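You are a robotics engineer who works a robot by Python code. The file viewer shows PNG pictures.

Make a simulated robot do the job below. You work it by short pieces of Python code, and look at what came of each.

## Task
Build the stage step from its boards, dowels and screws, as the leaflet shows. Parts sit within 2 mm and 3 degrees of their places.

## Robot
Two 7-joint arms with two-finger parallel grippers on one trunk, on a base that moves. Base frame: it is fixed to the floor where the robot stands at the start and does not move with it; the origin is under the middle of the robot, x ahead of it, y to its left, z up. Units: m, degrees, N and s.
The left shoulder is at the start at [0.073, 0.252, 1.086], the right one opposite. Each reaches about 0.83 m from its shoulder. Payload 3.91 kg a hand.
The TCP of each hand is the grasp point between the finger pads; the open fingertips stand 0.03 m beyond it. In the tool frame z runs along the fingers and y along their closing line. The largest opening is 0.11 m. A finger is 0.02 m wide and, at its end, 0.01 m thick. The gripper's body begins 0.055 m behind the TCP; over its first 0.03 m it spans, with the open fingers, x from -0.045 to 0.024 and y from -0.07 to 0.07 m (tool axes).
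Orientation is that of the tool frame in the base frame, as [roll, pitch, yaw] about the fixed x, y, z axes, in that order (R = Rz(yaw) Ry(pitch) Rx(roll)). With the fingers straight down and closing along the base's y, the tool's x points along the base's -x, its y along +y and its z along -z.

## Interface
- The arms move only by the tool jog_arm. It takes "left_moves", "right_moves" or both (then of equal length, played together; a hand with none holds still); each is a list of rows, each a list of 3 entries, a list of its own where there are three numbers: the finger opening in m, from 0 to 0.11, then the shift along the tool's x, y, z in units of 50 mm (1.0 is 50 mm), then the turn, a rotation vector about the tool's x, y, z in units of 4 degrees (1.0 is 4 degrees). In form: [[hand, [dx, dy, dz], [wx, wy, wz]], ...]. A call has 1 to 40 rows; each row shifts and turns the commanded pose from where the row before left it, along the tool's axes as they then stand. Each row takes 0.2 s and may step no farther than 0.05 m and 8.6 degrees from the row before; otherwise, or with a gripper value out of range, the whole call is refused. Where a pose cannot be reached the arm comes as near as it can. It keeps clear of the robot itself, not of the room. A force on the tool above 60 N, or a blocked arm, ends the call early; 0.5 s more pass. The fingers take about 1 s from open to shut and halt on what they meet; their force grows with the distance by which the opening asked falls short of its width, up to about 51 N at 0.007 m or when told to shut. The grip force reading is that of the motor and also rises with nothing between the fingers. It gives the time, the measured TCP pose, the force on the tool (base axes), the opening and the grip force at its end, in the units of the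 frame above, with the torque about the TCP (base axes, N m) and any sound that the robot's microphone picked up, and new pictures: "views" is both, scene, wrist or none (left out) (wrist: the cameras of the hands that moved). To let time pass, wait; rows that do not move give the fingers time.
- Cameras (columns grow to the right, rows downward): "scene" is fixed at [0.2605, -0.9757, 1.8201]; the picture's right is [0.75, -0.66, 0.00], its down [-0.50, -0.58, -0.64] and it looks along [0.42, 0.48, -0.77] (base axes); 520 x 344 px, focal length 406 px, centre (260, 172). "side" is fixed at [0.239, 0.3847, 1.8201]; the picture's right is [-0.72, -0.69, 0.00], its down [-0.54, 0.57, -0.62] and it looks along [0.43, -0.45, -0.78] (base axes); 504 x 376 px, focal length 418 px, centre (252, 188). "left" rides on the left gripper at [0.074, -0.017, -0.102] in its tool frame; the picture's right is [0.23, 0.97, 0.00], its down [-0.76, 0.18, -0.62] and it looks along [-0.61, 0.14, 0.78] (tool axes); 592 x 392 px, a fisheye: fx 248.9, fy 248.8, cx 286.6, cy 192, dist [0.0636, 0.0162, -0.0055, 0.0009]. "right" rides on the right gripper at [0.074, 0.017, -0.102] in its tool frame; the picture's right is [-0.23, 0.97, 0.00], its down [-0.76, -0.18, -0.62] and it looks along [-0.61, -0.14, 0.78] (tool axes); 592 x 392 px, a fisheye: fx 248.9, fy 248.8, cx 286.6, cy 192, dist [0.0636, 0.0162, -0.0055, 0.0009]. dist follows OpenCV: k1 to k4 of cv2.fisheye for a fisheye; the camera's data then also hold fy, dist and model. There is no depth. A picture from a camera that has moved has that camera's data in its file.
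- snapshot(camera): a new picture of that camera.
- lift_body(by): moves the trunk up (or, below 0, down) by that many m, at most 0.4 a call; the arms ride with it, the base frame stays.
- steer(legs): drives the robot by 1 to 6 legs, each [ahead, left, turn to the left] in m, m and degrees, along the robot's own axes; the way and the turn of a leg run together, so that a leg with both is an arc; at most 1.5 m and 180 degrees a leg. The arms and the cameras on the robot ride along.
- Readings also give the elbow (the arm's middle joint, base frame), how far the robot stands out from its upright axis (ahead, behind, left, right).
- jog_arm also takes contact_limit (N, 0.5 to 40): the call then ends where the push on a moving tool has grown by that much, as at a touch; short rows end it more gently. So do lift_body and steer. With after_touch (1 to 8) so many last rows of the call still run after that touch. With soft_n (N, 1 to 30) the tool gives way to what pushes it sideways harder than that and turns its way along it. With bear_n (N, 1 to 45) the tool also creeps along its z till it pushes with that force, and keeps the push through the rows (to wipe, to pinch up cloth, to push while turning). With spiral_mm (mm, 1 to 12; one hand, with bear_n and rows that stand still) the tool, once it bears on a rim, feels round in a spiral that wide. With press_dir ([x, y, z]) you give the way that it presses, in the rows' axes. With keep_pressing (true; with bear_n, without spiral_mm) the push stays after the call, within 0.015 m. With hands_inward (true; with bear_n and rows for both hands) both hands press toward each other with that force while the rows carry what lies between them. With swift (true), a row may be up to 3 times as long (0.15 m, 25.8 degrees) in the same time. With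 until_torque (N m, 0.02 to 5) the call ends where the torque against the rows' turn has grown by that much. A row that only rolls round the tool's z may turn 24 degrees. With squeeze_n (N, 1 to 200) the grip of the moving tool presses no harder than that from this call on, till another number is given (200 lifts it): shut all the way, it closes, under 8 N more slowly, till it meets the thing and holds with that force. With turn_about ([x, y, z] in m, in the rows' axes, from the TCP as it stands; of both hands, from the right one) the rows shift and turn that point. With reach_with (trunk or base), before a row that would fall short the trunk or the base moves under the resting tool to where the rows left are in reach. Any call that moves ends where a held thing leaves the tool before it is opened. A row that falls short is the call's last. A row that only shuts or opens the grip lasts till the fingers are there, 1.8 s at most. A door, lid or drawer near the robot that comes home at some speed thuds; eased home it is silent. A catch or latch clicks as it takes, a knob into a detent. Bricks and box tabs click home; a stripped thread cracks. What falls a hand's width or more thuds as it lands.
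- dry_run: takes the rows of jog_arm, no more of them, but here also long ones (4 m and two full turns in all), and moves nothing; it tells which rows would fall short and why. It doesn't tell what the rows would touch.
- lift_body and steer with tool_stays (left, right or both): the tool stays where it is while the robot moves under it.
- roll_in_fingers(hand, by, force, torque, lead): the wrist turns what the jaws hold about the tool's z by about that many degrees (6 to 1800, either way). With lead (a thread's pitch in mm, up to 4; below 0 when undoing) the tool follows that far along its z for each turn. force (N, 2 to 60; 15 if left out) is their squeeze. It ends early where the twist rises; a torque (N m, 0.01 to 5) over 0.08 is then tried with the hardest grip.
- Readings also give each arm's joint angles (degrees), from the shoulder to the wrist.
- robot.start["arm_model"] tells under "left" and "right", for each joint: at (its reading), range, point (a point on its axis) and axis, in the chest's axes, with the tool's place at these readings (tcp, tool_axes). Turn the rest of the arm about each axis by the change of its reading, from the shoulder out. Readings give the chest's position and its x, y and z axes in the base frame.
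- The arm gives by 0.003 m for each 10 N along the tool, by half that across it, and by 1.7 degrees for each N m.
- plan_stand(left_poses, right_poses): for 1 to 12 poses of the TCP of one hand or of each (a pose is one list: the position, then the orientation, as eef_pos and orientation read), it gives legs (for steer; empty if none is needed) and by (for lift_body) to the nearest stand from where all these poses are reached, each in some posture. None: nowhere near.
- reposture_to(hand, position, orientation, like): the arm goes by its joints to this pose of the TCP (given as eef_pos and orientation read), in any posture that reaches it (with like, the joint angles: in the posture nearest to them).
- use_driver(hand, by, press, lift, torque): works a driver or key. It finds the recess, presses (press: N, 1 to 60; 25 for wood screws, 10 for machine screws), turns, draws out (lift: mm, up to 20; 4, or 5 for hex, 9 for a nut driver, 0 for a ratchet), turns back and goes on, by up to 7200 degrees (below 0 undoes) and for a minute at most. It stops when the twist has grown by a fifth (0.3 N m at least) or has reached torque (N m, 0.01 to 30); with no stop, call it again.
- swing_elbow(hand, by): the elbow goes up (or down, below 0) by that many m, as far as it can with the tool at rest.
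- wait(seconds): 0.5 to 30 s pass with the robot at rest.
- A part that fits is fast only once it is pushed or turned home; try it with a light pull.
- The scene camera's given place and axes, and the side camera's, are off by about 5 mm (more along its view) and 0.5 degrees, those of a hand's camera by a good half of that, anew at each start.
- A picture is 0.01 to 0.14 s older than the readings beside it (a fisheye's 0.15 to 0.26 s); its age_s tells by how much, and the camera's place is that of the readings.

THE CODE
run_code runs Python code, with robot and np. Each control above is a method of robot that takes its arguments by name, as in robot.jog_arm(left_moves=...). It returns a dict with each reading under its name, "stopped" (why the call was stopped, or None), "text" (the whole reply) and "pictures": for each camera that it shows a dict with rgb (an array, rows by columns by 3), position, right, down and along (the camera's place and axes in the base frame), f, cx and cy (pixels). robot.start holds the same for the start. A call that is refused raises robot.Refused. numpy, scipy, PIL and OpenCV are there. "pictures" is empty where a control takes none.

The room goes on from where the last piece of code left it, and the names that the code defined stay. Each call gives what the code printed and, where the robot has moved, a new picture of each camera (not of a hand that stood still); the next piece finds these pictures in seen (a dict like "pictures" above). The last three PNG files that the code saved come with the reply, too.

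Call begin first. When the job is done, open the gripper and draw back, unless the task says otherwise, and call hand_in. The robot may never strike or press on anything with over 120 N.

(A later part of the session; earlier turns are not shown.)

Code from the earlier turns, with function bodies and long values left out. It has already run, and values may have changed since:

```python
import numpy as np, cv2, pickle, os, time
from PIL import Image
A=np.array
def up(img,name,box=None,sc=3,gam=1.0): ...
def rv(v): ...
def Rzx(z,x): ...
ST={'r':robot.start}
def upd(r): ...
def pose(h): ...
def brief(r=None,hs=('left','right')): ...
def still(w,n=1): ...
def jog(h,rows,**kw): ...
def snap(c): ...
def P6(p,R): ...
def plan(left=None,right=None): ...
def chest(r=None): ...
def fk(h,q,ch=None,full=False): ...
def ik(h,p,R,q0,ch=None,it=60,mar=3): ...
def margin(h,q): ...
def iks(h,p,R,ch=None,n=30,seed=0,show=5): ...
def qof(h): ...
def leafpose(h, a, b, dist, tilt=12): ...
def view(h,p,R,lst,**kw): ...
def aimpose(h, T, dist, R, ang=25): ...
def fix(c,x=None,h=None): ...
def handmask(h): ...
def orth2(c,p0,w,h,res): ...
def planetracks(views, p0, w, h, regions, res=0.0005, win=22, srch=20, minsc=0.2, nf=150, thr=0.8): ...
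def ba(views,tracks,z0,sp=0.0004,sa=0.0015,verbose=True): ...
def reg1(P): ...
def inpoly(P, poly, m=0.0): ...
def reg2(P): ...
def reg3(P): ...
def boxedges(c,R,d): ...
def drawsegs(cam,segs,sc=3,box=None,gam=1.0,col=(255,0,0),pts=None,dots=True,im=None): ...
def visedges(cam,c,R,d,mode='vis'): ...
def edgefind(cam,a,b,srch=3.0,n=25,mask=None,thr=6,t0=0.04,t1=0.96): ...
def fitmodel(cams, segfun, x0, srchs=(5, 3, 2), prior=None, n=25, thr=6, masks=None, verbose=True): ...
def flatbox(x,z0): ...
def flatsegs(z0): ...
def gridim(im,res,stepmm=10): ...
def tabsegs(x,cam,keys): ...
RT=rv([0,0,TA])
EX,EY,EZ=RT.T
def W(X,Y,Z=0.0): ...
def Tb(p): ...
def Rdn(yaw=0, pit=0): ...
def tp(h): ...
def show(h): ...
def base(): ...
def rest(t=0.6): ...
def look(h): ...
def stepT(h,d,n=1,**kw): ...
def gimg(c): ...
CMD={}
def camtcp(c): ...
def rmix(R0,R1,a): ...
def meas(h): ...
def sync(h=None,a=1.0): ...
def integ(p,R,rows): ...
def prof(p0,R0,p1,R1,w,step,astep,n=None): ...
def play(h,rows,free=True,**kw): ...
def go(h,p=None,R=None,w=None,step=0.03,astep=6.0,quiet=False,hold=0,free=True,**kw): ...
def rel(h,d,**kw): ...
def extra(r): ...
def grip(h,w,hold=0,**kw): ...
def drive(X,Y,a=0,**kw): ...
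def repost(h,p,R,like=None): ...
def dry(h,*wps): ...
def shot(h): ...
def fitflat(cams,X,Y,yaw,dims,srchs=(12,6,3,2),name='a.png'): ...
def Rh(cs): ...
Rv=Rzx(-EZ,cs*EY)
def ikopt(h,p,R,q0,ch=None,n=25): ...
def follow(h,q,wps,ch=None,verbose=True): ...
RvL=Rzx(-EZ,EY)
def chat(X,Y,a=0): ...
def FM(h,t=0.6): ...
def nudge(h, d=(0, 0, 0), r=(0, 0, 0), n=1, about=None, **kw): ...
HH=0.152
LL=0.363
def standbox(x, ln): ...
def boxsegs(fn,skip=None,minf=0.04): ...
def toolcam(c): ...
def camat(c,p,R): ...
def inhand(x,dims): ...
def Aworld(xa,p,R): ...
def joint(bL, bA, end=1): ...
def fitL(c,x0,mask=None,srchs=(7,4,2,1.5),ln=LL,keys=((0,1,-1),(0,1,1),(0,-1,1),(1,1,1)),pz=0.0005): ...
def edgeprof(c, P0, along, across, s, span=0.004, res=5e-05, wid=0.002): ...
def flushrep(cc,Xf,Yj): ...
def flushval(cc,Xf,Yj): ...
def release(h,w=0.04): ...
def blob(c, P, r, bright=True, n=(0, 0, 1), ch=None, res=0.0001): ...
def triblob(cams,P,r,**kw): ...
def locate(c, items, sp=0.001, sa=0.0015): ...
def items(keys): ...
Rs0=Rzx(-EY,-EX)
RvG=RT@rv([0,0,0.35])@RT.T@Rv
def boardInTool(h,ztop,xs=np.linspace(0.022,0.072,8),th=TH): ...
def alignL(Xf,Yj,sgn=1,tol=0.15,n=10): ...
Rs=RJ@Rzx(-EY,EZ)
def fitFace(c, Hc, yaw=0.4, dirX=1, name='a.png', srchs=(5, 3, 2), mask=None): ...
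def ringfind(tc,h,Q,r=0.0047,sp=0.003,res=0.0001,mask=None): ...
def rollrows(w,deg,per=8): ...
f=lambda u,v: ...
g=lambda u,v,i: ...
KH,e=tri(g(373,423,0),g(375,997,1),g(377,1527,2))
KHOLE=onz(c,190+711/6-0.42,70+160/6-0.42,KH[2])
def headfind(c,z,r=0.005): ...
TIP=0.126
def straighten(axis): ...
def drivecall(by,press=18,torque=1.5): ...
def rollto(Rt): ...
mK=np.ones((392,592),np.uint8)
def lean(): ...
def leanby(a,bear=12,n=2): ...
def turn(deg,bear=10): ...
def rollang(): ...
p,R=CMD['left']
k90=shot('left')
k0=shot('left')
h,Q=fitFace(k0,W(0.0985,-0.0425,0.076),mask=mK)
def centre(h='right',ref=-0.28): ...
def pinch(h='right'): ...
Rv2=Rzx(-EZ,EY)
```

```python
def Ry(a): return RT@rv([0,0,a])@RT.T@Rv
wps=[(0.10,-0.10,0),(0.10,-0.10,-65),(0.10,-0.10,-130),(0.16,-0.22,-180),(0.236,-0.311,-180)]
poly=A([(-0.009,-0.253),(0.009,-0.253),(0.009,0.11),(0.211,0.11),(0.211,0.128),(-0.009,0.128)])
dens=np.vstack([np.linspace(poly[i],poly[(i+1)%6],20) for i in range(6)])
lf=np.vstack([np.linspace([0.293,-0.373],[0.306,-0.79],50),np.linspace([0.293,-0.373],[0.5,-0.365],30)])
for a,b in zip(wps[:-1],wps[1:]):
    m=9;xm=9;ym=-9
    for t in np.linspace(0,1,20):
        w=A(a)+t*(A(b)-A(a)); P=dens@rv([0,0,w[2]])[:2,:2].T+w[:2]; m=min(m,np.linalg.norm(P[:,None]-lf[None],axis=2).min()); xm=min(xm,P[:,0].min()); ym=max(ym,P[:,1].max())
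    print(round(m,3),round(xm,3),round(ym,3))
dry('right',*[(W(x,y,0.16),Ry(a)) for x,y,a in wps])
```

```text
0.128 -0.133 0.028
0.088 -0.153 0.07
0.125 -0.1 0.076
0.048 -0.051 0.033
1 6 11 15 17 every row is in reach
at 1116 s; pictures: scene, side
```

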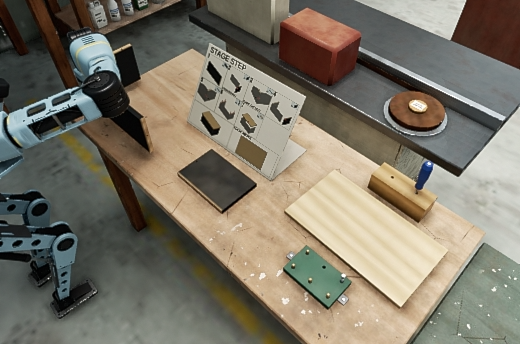

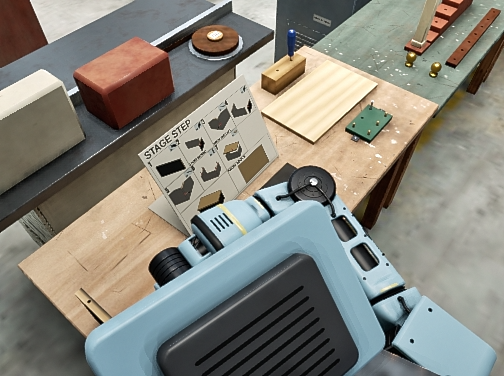

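```python
for x,y,a in wps:
    r=go('right',W(x,y,0.16),Ry(a),step=0.012,astep=4,quiet=True)
    assert not r['stopped']
show('right')
go('right',W(0.236,-0.311,0.129),Ry(-180),step=0.004,quiet=True,contact_limit=5)
for i in range(16):
    nudge('right',(0,0,-0.8)); F,M=FM('right',0.5); print(np.round(tp('right')*1000,1),np.round(F,1),np.round(M,2))
    if F[2]>-1: break
```

```text
right T [ 236.4 -309.7  159.4] z [-0.  0. -1.] y [ 1.    -0.004 -0.   ] F [  0.4   0.2 -10.2] M [ 0.05 -0.38  0.01] w 0.0179 g 51.6 q [137, 31, -110, 76, 106, -83, 131]
[ 235.3 -309.9  126.8] [ -0.1   0.  -10.3] [ 0.03 -0.43  0.01]
[ 235.2 -311.1  126.6] [ -0.2   0.6 -10.7] [ 0.06 -0.42  0.01]
[ 234.7 -311.   125.9] [  0.6   0.3 -10.8] [ 0.   -0.4   0.02]
[ 236.3 -310.4  125.4] [  0.3  -0.  -10. ] [ 0.02 -0.4   0.  ]
[ 236.3 -311.7  123.7] [ -0.4  -0.4 -10.7] [ 0.04 -0.41 -0.02]
[ 236.3 -311.6  123.8] [ -0.1   0.  -10.1] [ 0.03 -0.37 -0.02]
[ 234.7 -311.5  122.6] [-0.9  0.7 -9. ] [ 0.1  -0.39  0.03]
[ 234.7 -311.5  122.6] [ 0.6  0.2 -9.6] [ 0.08 -0.38 -0.01]
[ 234.7 -311.2  122.6] [-0.6 -0.2 -6.3] [-0.07 -0.41  0.01]
[ 234.5 -311.1  122.6] [-0.8 -1.6 -2.4] [ 0.04 -0.41  0.  ]
[ 234.4 -311.1  122.6] [-0.3  1.5 -2.9] [ 0.06 -0.43  0.03]
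[ 234.2 -312.5  122.9] [-0.3  0.6  0.5] [ 0.02 -0.37  0.04]
at 1148 s; pictures: scene, right, side
```

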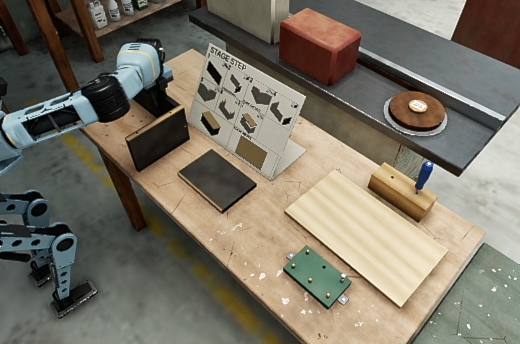

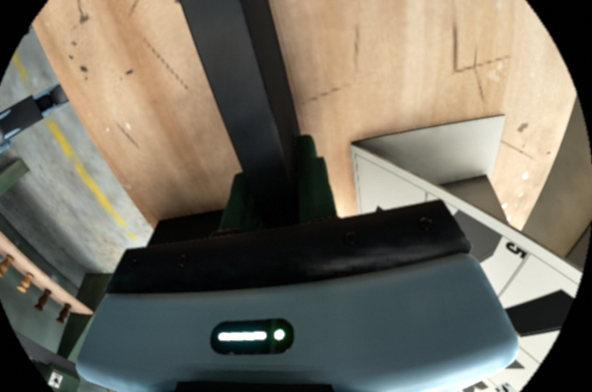

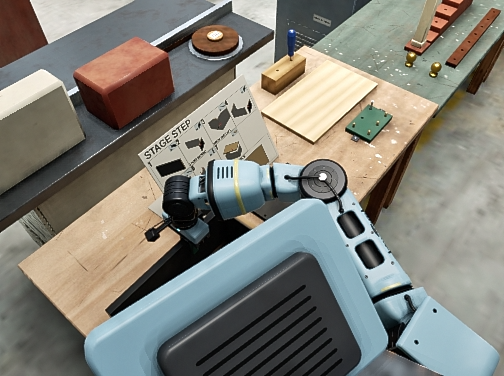

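```python
release('right'); sync('right')
rel('right',[0,0,0.09],step=0.01,quiet=True)
go('right',W(0.12,-0.33,0.28),Ry(-90),quiet=True)
def park():
    b=base(); go('right',W(b[0]+0.35,b[1]-0.28,0.29),Rv,quiet=True)
park()
go('left',W(-0.04,0.11,0.33),Rdn(),quiet=True)
def toBlock():
    drive(-0.40,-1.08)
    upd(robot.steer(legs=[[0,0,-22.0]])); rest(); drive(-0.215,-1.085,-22)
def fromBlock():
    drive(-0.40,-1.08,-22); upd(robot.steer(legs=[[0,0,22.0]])); rest(); sync()
toBlock()
Rk0=RT@rv([0,0,-0.7])@RT.T@RvL
go('left',W(0.38,-1.06,0.31),Rk0,quiet=True)
KH2=(KH+KHOLE)/2
go('left',KH2+EZ*(TIP+0.03),Rk0,step=0.02)
c=shot('left'); tc=toolcam(c); p,R=CMD['left']; hz=(R.T@(KH2-p))[2]
Image.fromarray(drawsegs(tc,[],10,(250,70,320,145),gam=0.8,pts=[A([0,0,z]) for z in(TIP,hz)])).save('a.png'); print(hz)
```

```text
right T [ 234.9 -311.9  122.1] z [-0.005  0.002 -1.   ] y [ 1.     0.001 -0.005] F [0.5 0.1 0. ] M [-0.   -0.01 -0.01] w 0.0399 g 0.1 q [133, 31, -110, 76, 104, -79, 131]
go err 4.0mm 0.1deg right T [ 234.  -310.3  208.8] z [-0.005  0.003 -1.   ] y [ 1.     0.001 -0.005] F [-0.1  0.   0.4] M [ 0.01 -0.    0.01] w 0.0399 g 0.1 q [140, 31, -107, 74, 108, -88, 130]
base [-0.3994 -1.0855  0.2508] None
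base [ -0.2179  -1.0837 -21.6492] None
go err 2.2mm 0.2deg left T [  538.4 -1079.9   224.5] z [ 0.     0.003 -1.   ] y [ 1.    -0.013  0.   ] F [ 0.2 -1.  -0.6] M [ 0.02 -0.    0.  ] w 0.0754 g 50.1 q [131, 12, -93, 20, 94, -99, -61]
0.15587307678886397
at 1184 s; pictures: scene, right, left, side, a.png
```

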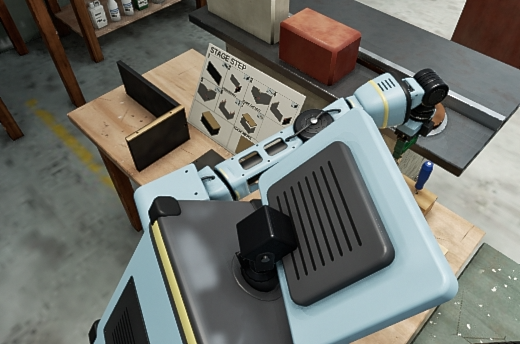

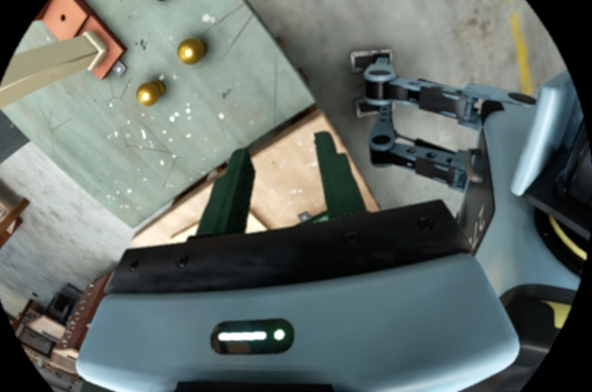

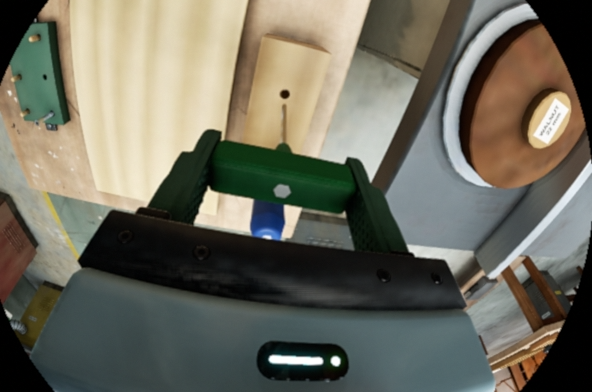

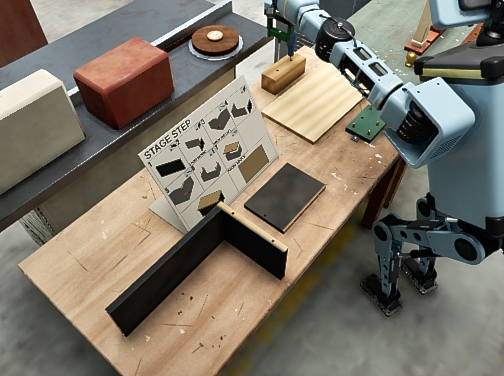

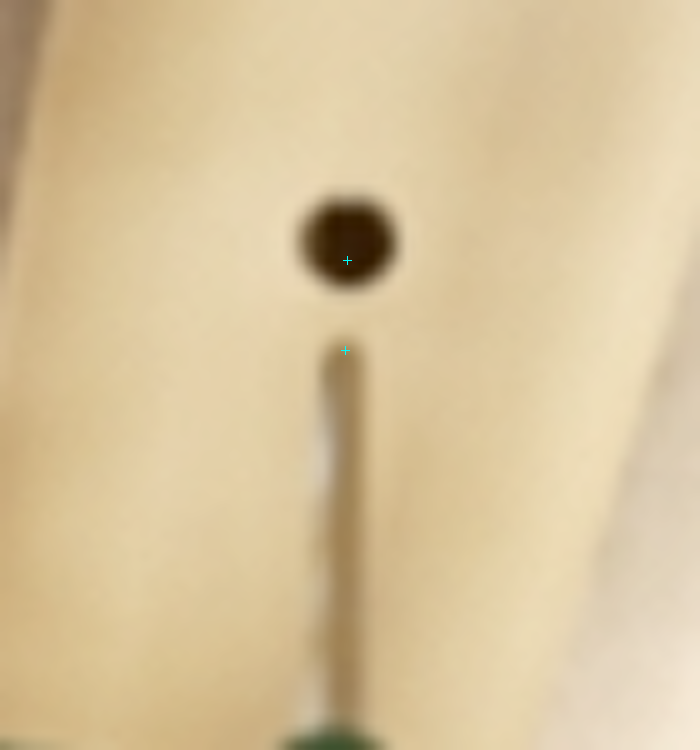

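```python
def stowKey():
    r=nudge('left',(0,0,-40),n=14,contact_limit=4); assert not r['stopped'],r['stopped']
    z=Tb(CMD['left'][0])[2]
    r=nudge('left',(0,0,(0.128-z)*1000),n=30,contact_limit=4); show('left'); extra(r)
    assert tp('left')[2]<0.136
    jog('left',still(0.072,2)+still(0.078,2)+still(0.084,2)+still(0.108,3)); show('left')
    c=shot('left'); rel('left',[0,0,0.05],step=0.008,quiet=True); c2=shot('left'); rel('left',[-0.03,0,0.06],step=0.015,quiet=True); return c,c2
nudge('left',(0.2,2.2,0))
c,c2=stowKey(); up(c2,'a.png',(150,30,450,240),4)
```

```text
left T [  539.5 -1076.5   131.6] z [ 0.     0.003 -1.   ] y [ 1.    -0.013  0.   ] F [-0.1  1.4  0.5] M [ 0.02 -0.    0.01] w 0.0754 g 49.7 q [123, 19, -94, 33, 94, -90, -55]
  > stopped in row 30 (left hand): the force on the tool changed by as much as was asked; the commanded pose now lies on the row's line, as far along as the tool got
left T [  539.1 -1076.9   131.6] z [ 0.     0.003 -1.   ] y [ 1.    -0.013  0.   ] F [ 0.1  0.5 -0.1] M [ 0.01 -0.    0.01] w 0.1081 g 0.0 q [123, 19, -94, 34, 94, -90, -54]
at 1201 s; pictures: scene, left, side, a.png
```

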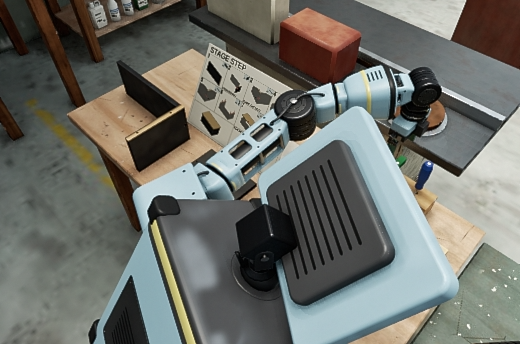

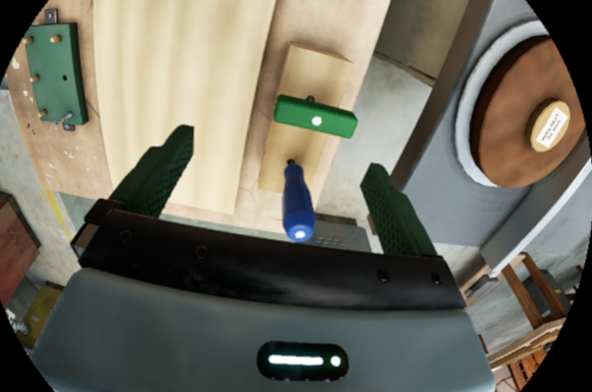

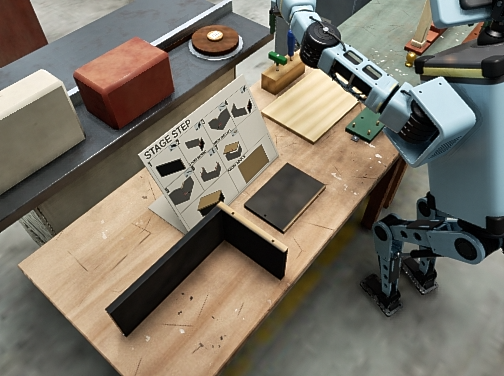

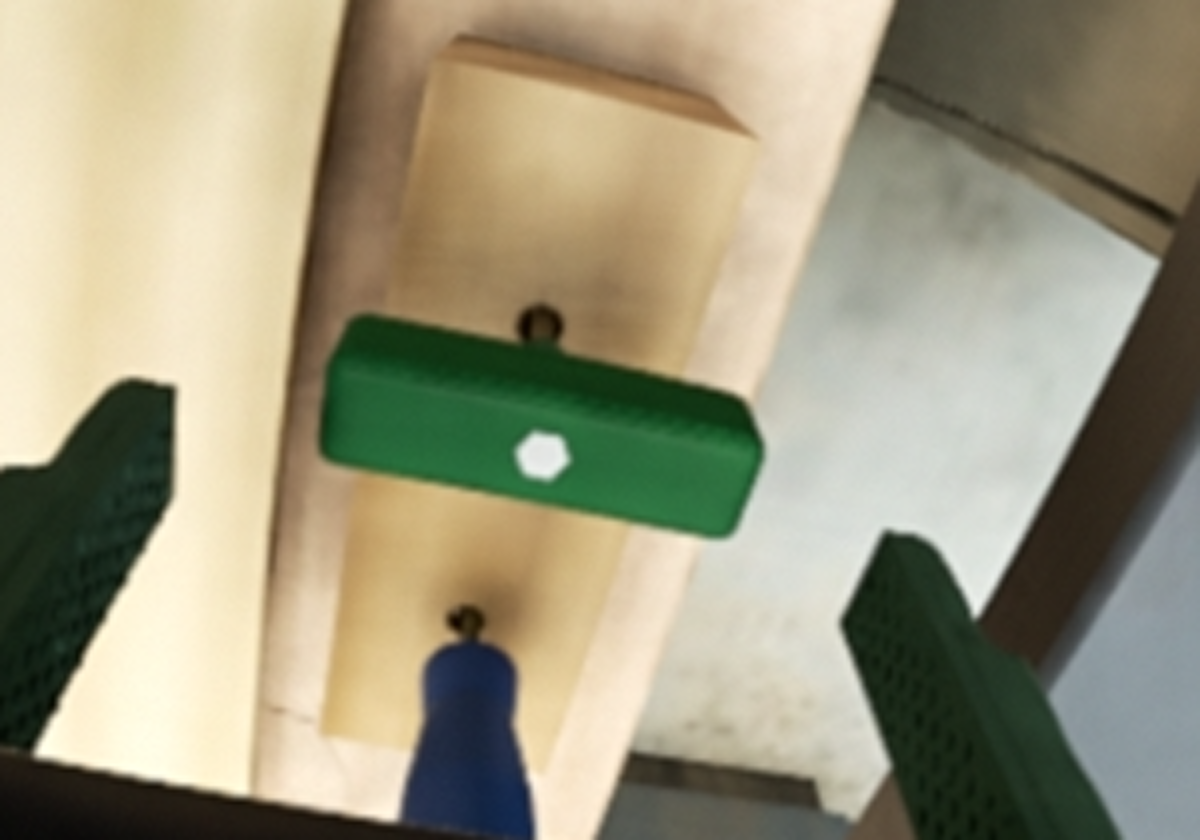

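```python
go('left',W(0.38,-1.05,0.29),RvL,quiet=True)
go('left',W(0.19,-1.05,0.30),RT@rv([0,0,-22])@RT.T@Rdn(),quiet=True)
fromBlock(); drive(-0.35,-0.82)
go('left',W(0.19,-0.656,0.17),Rdn(),quiet=True)
c=shot('left'); XB,YB,aB=fitflat([c],0.182,-0.656,0,[0.1518,0.22,0.018],srchs=(5,3,2))
Rp=Rdn(0,10); tip=W(XB+0.076+0.019,YB,0.007); pB_=tip-0.03*Rp[:,2]
go('left',pB_+A([0,0,0.03])-0.012*EX,Rp,step=0.02)
print(Tb(ST['r']['left_elbow']))
```

```text
base [ -0.4031  -1.084  -21.8492] None
base [-0.3502 -0.828   0.1508] None
fit n 92 med 0.16 px
flat at [ 0.1827 -0.6546] -0.09692119191579263
go err 0.9mm 0.2deg left T [ 259.8 -655.1   66.7] z [ 0.174  0.    -0.985] y [-0.003  1.    -0.   ] F [-0.6 -0.2  0.3] M [ 0.    0.   -0.02] w 0.1081 g 0.1 q [123, 29, -104, 84, 85, -72, 56]
[ 0.0241 -0.4303  0.3162]
at 1219 s; pictures: scene, right, left, side, a.png
```

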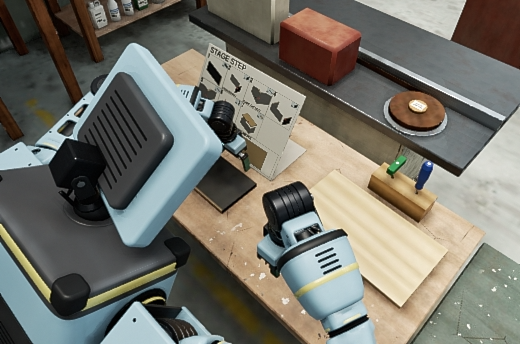

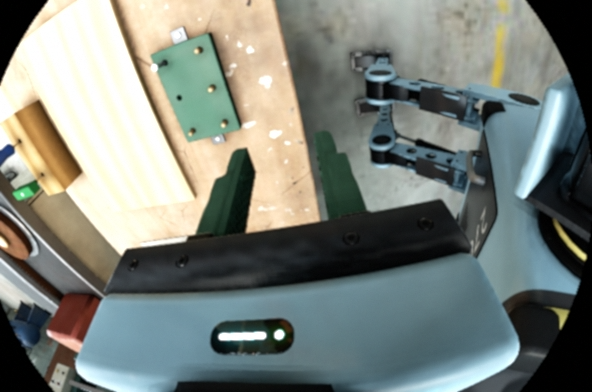

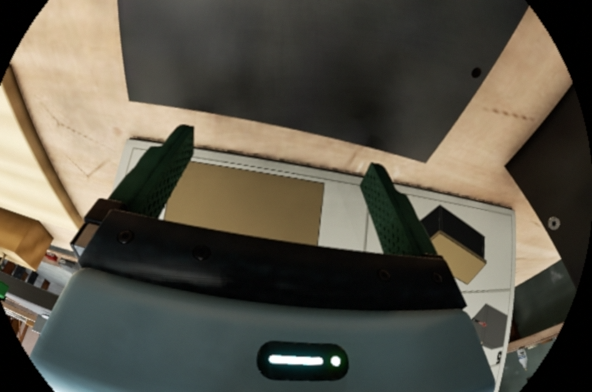

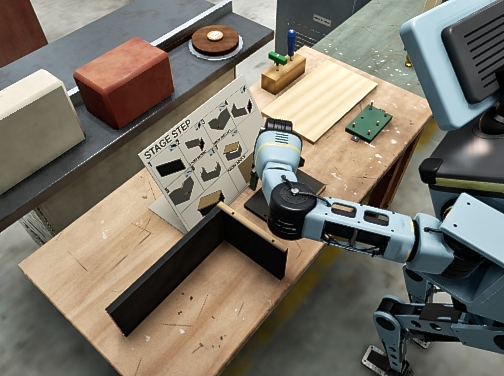

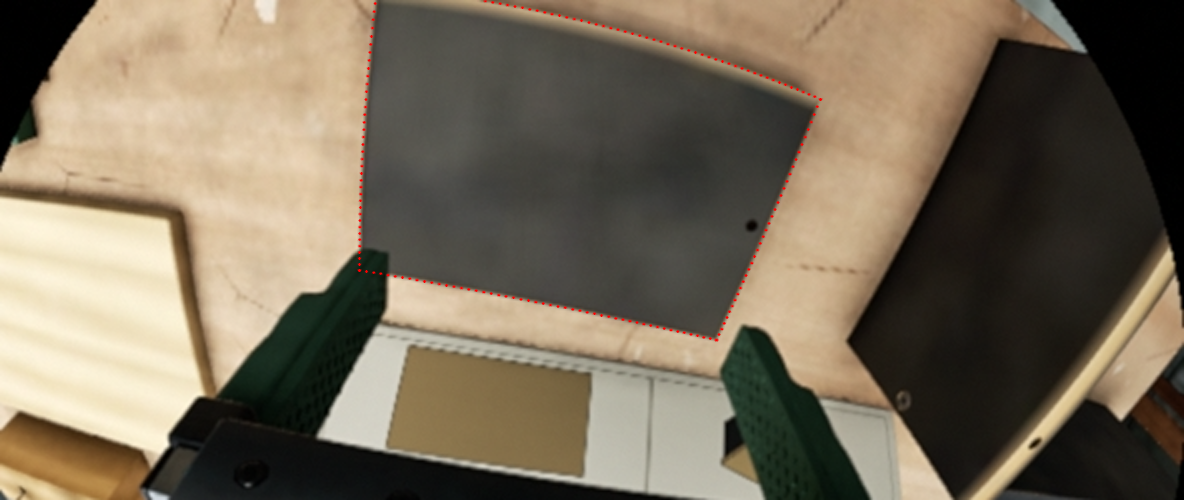

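```python
go('left',pB_+A([0,0,0.02]),Rp,step=0.005,quiet=True,contact_limit=4)
go('left',pB_,Rp,step=0.004,contact_limit=4); print(Tb(ST['r']['left_elbow']))
go('left',pB_-0.06*EX,Rp,step=0.004,contact_limit=12); print(Tb(ST['r']['left_elbow']))
go('left',W(0.222,YB,0.036),Rdn(),step=0.01,astep=3,quiet=True)
go('left',W(0.11,YB,0.035),Rdn(),step=0.003,contact_limit=12); print(Tb(ST['r']['left_elbow']))
rel('left',[0.012,0,0],quiet=True); rel('left',[0,0,0.05],quiet=True)
go('left',W(0.03,YB,0.19),Rdn(0,-8),quiet=True)
c=shot('left'); XB,YB,aB=fitflat([c],0.023,YB,0,[0.1518,0.22,0.018])
```

```text
go err 0.6mm 0.2deg left T [ 273.  -654.2   36.7] z [ 0.175  0.    -0.985] y [-0.003  1.    -0.   ] F [ 0.6 -0.4 -0.4] M [0. 0. 0.] w 0.1081 g 0.0 q [120, 27, -104, 78, 84, -70, 53]
[ 0.0271 -0.4438  0.2974]
go err 1.0mm 0.2deg left T [ 212.7 -653.9   37.3] z [ 0.175  0.    -0.985] y [-0.003  1.    -0.   ] F [0.1 0.9 0.7] M [-0.01  0.03  0.  ] w 0.1081 g 0.1 q [122, 33, -107, 96, 80, -69, 65]
[ 0.0131 -0.4113  0.3082]
go err 1.5mm 0.4deg left T [ 110.4 -655.1   36.4] z [ 0.     0.002 -1.   ] y [0.006 1.    0.002] F [ 1.7 -0.2  0.9] M [ 0.01 -0.01  0.05] w 0.1081 g 0.2 q [122, 39, -107, 111, 85, -74, 72]
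[-0.0096 -0.3822  0.3143]
fit n 97 med 0.10 px
flat at [ 0.0264 -0.6554] -0.2631951110220725
at 1238 s; pictures: scene, left, side, a.png
```

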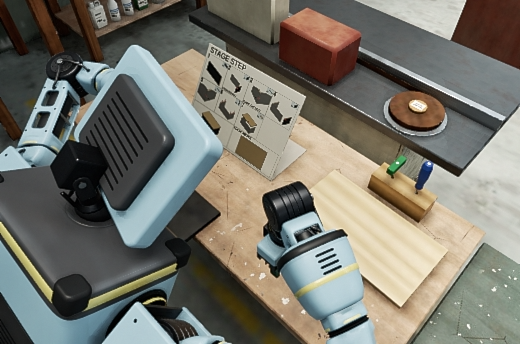

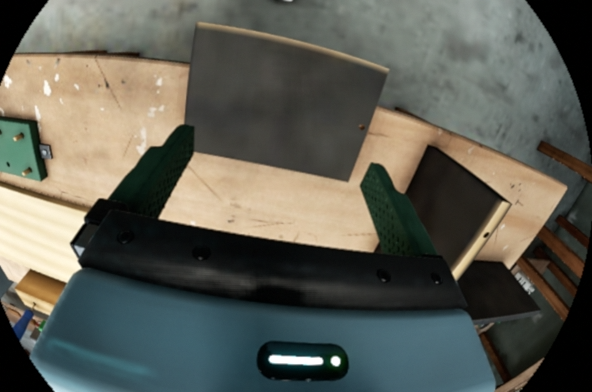

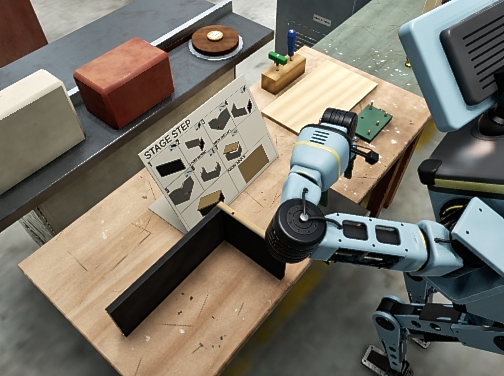

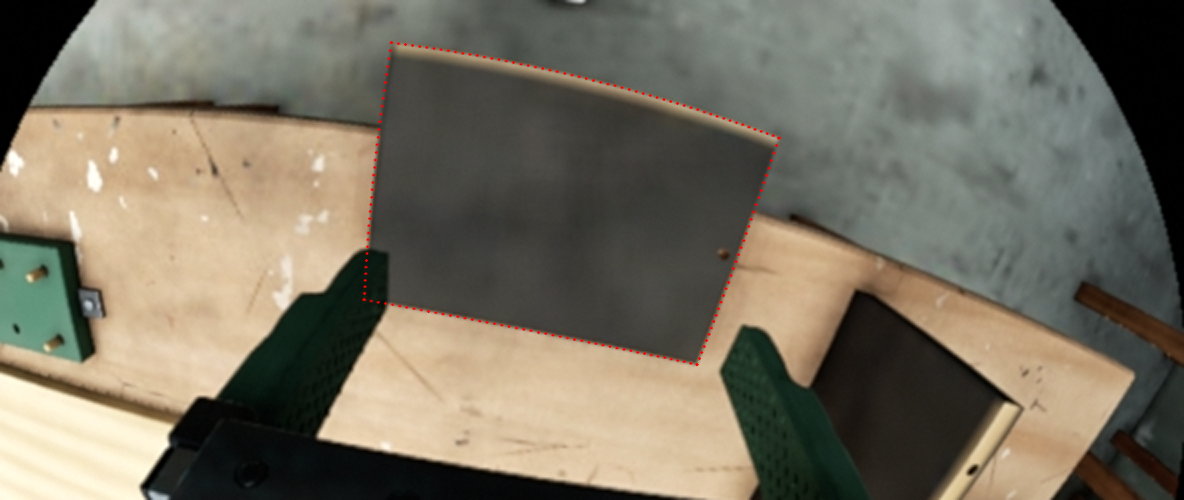

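```python
YG=YB+0.11-0.060
go('left',W(0.13,-0.60,0.27),Rdn(),quiet=True)
drive(-0.66,YG-0.16)
go('left',W(-0.16,YG+0.07,0.25),RvL,quiet=True)
RhB=RT@rv([0,0,aB])@RT.T@Rh(1)
dry('left',(W(-0.12,YG,0.1),RhB),(W(-0.11,YG,0.009),RhB),(W(-0.036,YG,0.009),RhB),(W(-0.05,YG,0.11),RhB),(W(-0.17,YG+0.08,0.25),RvL),(W(-0.2,YG+0.06,0.31),Rdn(-180)))
go('left',W(-0.12,YG,0.1),RhB,w=0.05,quiet=True)
go('left',W(-0.11,YG,0.009),RhB)
go('left',W(-0.035,YG,0.009),RhB,step=0.005,contact_limit=6)
grip('left',0.024); grip('left',0.0,hold=2)
r=rel('left',[0,0,0.03],step=0.005,hold=3); 
```

```text
base [-0.6598 -0.7634  0.3508] None
6 8 9 11 18 24 every row is in reach
go err 0.9mm 0.2deg left T [-110.4 -605.5    9.8] z [ 1.    -0.003  0.   ] y [-0.    -0.003  1.   ] F [-0.2  0.5 -0.4] M [0.   0.03 0.03] w 0.0498 g 0.0 q [97, 34, -116, 109, -37, -89, 28]
go err 1.6mm 0.2deg left T [ -34.4 -606.5   10. ] z [ 1.    -0.003  0.   ] y [-0.    -0.003  1.   ] F [ 0.4  0.9 -0.3] M [-0.02 -0.02  0.01] w 0.0498 g 0.1 q [99, 31, -113, 96, -33, -78, 31]
left T [ -34.5 -606.6    9.8] z [ 1.    -0.003  0.   ] y [-0.    -0.003  1.   ] F [-0.1 -0.3  0.9] M [-0.03  0.03  0.  ] w 0.0237 g 0.1 q [99, 31, -113, 96, -33, -78, 31]
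left T [ -34.4 -606.1    8.4] z [ 1.    -0.003 -0.002] y [ 0.002 -0.002  1.   ] F [-0.2  0.9  0.5] M [-0.04  0.04 -0.01] w 0.0178 g 50.8 q [99, 31, -113, 96, -33, -78, 31]
go err 1.6mm 0.2deg left T [ -35.8 -604.6   38.8] z [ 1.    -0.003 -0.002] y [ 0.002 -0.002  1.   ] F [-0.4 -0.4 -3.2] M [0.21 0.23 0.  ] w 0.0178 g 50.8 q [102, 33, -112, 100, -30, -78, 28]
at 1259 s; pictures: scene, right, left, side
```

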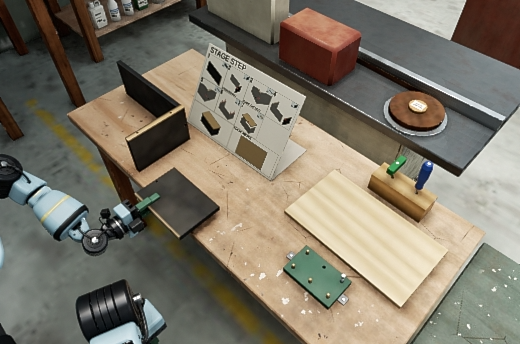

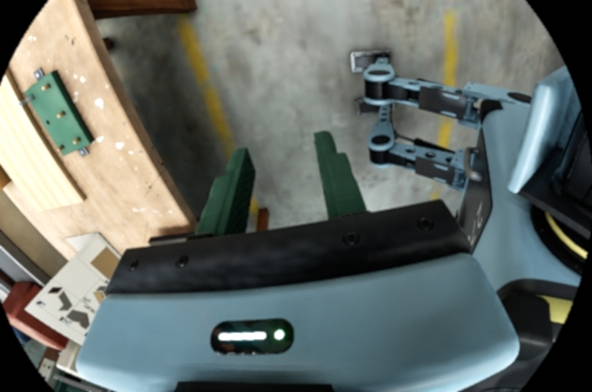

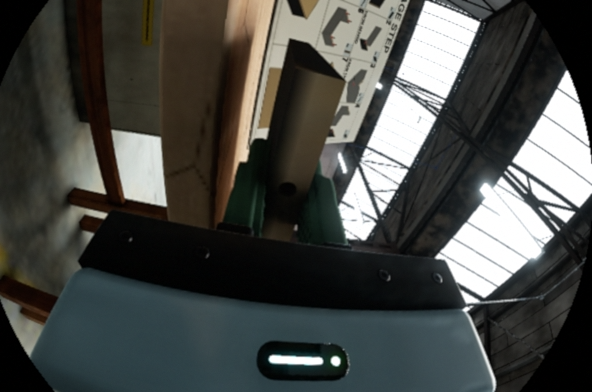

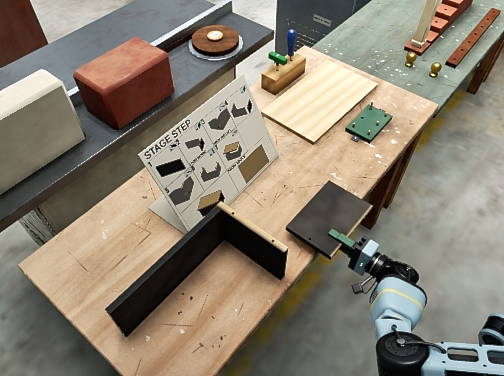

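```python
go('left',W(-0.05,YG,0.11),RhB,step=0.015,quiet=True)
go('left',W(-0.17,YG+0.08,0.25),RvL,step=0.02,astep=4,quiet=True)
Rf=Rdn(180)
go('left',W(-0.2,YG+0.06,0.26),Rf,step=0.02,astep=5)
drive(-0.66,-0.085); drive(-0.28,-0.085)
show('left'); show('right')
go('left',W(0.183,0.02,0.18),Rf,step=0.015)
cb=[shot('left')]
go('left',W(0.183,-0.02,0.145),Rf,step=0.01); cb.append(shot('left'))
xL2=[0.235,-0.311+0.253-LL/2,90,0]
Image.fromarray(drawsegs(cb[-1],visedges(cb[-1],*standbox(xL2,LL)),4,(230,0,570,250),gam=0.6)).save('a.png')
```

```text
go err 1.9mm 0.2deg left T [-199.8 -545.9  261.8] z [-0.002 -0.002 -1.   ] y [ 0.001 -1.     0.002] F [ 0.2  0.2 -4.6] M [ 0.02 -0.19 -0.02] w 0.0178 g 50.6 q [136, 47, -83, 110, 107, -104, -114]
base [-0.6591 -0.0658  0.3508] None
base [-0.2863 -0.0887 -0.6492] None
left T [181.  124.  262.1] z [-0.003  0.002 -1.   ] y [-0.008 -1.    -0.002] F [ 0.3  0.7 -4.1] M [ 0.01 -0.2  -0.01] w 0.0178 g 50.9 q [137, 47, -83, 110, 107, -104, -114]
right T [  69.5 -368.3  286.7] z [ 0.009 -0.    -1.   ] y [-1.     0.004 -0.009] F [-0.8 -0.5  0.5] M [ 0.03 -0.02 -0.01] w 0.0399 g 0.1 q [148, 65, -83, 129, 119, -106, -21]
go err 1.2mm 0.2deg left T [182.1  20.8 179.6] z [-0.002  0.002 -1.   ] y [ 0.003 -1.    -0.002] F [ 0.1  0.4 -4.5] M [ 0.03 -0.2  -0.01] w 0.0178 g 50.8 q [131, 32, -88, 110, 100, -94, -102]
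go err 1.6mm 0.2deg left T [182.7 -19.9 143.4] z [-0.002 -0.002 -1.   ] y [ 0.003 -1.     0.002] F [ 0.   0.4 -3.8] M [ 0.01 -0.14  0.03] w 0.0178 g 51.1 q [127, 26, -90, 107, 96, -91, -99]
at 1286 s; pictures: scene, right, left, side, a.png
```

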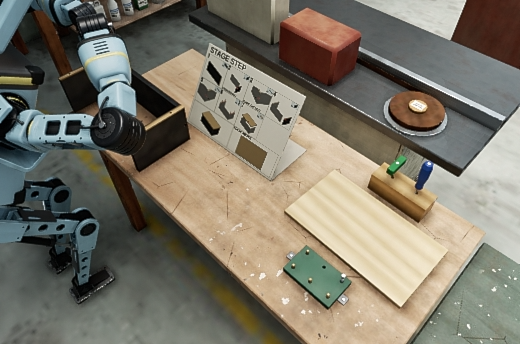

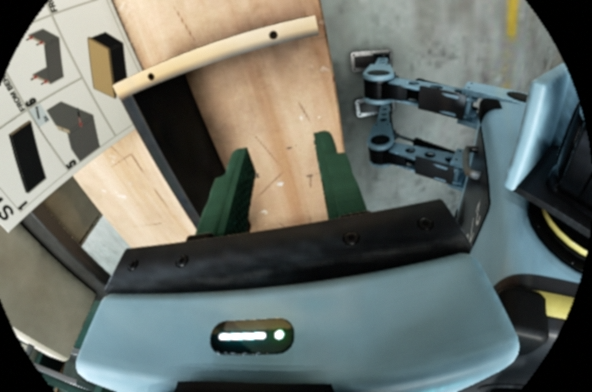

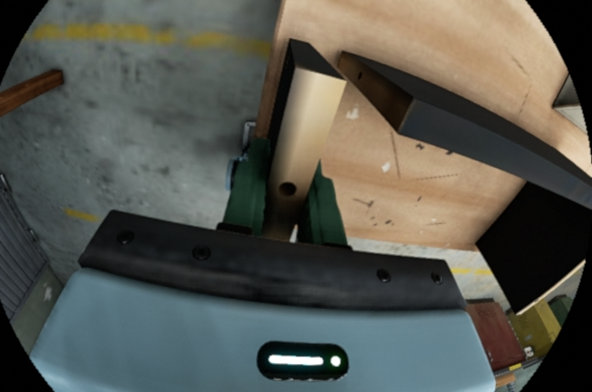

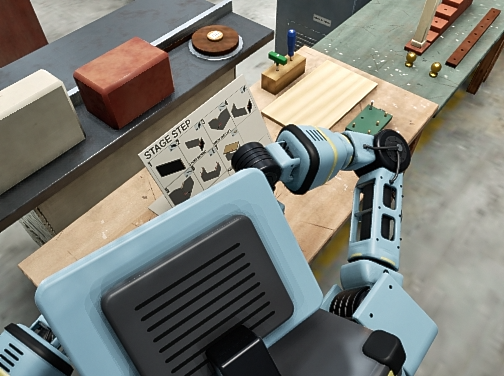

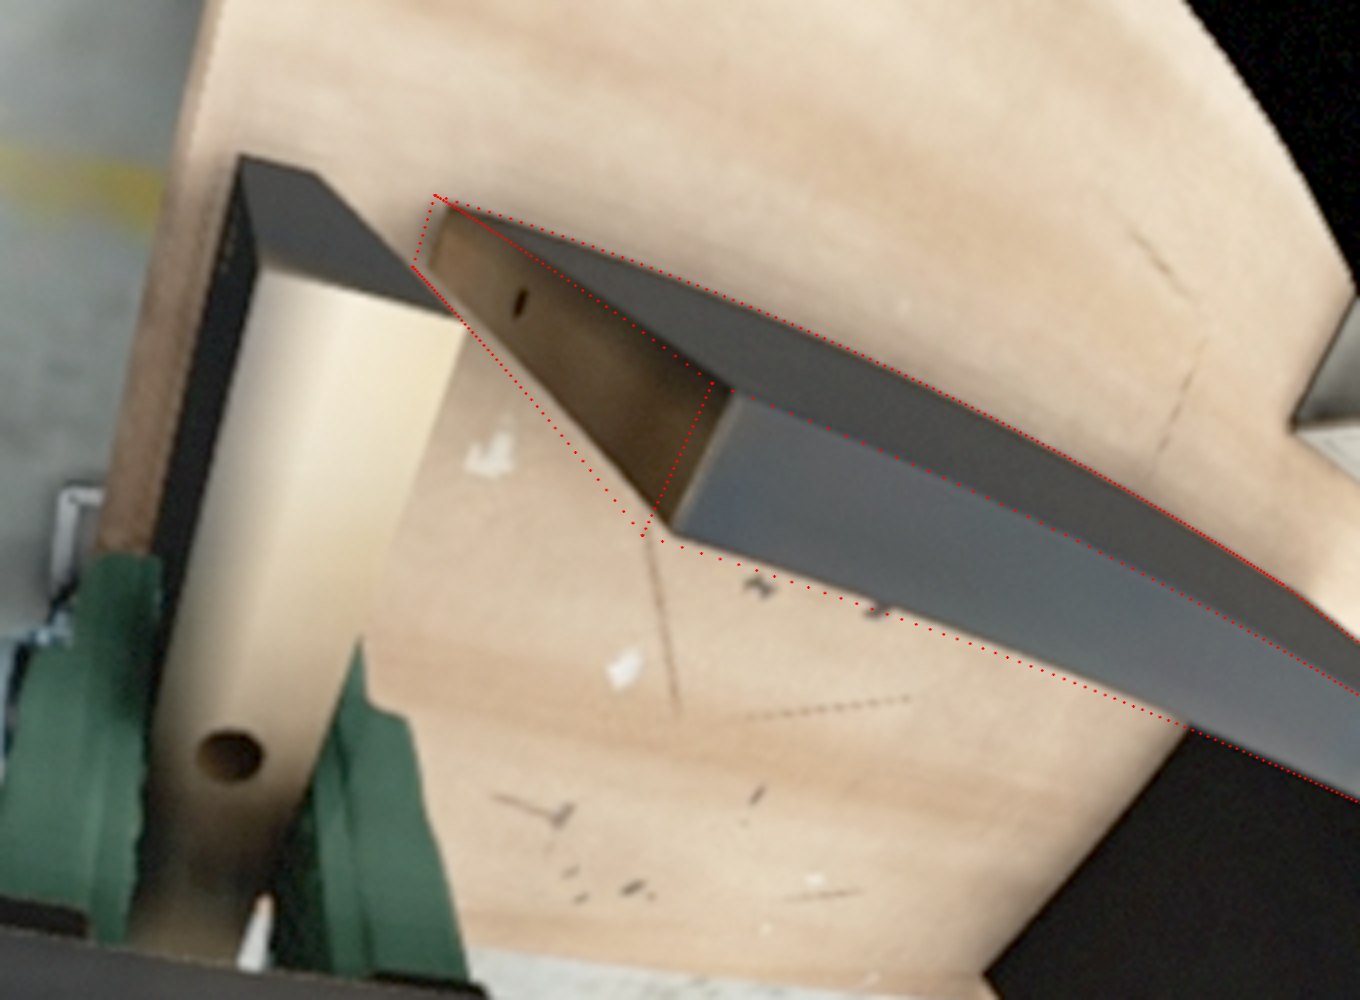

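```python
show('left'); show('right'); print(base()); print(np.round(Tb(CMD['left'][0])*1000,1))
c=shot('left'); up(c,'a.png',sc=2,gam=0.7)
cs=robot.snapshot(camera='scene')['pictures']['scene']; up(cs,'b.png',sc=2)
cs2=robot.snapshot(camera='side')['pictures']['side']; up(cs2,'c.png',sc=2)
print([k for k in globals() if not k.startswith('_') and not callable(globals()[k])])
```

```text
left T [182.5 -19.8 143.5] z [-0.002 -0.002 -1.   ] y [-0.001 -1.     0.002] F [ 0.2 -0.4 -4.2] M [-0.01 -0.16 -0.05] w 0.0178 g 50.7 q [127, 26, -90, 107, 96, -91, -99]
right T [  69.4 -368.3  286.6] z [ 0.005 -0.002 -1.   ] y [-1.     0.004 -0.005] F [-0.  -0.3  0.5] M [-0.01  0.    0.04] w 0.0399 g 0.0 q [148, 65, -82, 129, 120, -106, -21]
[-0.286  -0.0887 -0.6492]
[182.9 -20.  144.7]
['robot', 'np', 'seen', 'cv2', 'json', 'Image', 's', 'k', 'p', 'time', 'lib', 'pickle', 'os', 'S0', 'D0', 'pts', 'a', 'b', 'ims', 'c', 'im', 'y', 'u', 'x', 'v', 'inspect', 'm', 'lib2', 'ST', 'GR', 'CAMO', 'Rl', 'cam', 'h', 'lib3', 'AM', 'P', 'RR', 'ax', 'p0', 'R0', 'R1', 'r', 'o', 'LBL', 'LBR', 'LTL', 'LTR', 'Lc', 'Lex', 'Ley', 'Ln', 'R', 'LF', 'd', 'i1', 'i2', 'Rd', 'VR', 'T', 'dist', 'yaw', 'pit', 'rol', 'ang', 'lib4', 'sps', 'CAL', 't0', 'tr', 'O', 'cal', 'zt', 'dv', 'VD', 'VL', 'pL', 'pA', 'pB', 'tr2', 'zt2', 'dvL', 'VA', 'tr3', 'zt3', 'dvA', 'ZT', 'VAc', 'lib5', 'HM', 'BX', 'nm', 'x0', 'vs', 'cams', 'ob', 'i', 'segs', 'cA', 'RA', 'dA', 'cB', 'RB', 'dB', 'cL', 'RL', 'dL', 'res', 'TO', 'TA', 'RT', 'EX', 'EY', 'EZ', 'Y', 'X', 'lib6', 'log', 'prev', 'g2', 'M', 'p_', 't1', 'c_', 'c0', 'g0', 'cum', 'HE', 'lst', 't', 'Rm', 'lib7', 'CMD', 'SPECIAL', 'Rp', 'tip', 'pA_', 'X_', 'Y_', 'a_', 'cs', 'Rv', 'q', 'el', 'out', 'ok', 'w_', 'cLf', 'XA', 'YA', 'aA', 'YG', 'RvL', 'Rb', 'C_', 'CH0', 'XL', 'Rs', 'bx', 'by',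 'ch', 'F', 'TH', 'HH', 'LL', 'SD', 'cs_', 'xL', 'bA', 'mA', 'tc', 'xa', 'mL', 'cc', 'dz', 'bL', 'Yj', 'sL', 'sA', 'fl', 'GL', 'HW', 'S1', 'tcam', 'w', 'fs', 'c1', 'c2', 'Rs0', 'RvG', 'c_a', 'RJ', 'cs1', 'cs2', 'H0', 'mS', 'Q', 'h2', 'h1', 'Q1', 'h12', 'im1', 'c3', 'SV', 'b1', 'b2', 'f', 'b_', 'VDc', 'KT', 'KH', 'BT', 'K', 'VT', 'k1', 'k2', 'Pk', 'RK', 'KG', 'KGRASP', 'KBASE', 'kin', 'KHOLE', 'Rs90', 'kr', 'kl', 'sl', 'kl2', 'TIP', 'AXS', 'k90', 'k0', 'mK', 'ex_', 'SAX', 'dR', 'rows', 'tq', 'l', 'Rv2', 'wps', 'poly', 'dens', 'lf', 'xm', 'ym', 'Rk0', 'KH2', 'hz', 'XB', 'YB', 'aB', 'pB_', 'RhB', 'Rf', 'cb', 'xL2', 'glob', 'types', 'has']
at 1286 s; pictures: scene, side, a.png, b.png, c.png
```

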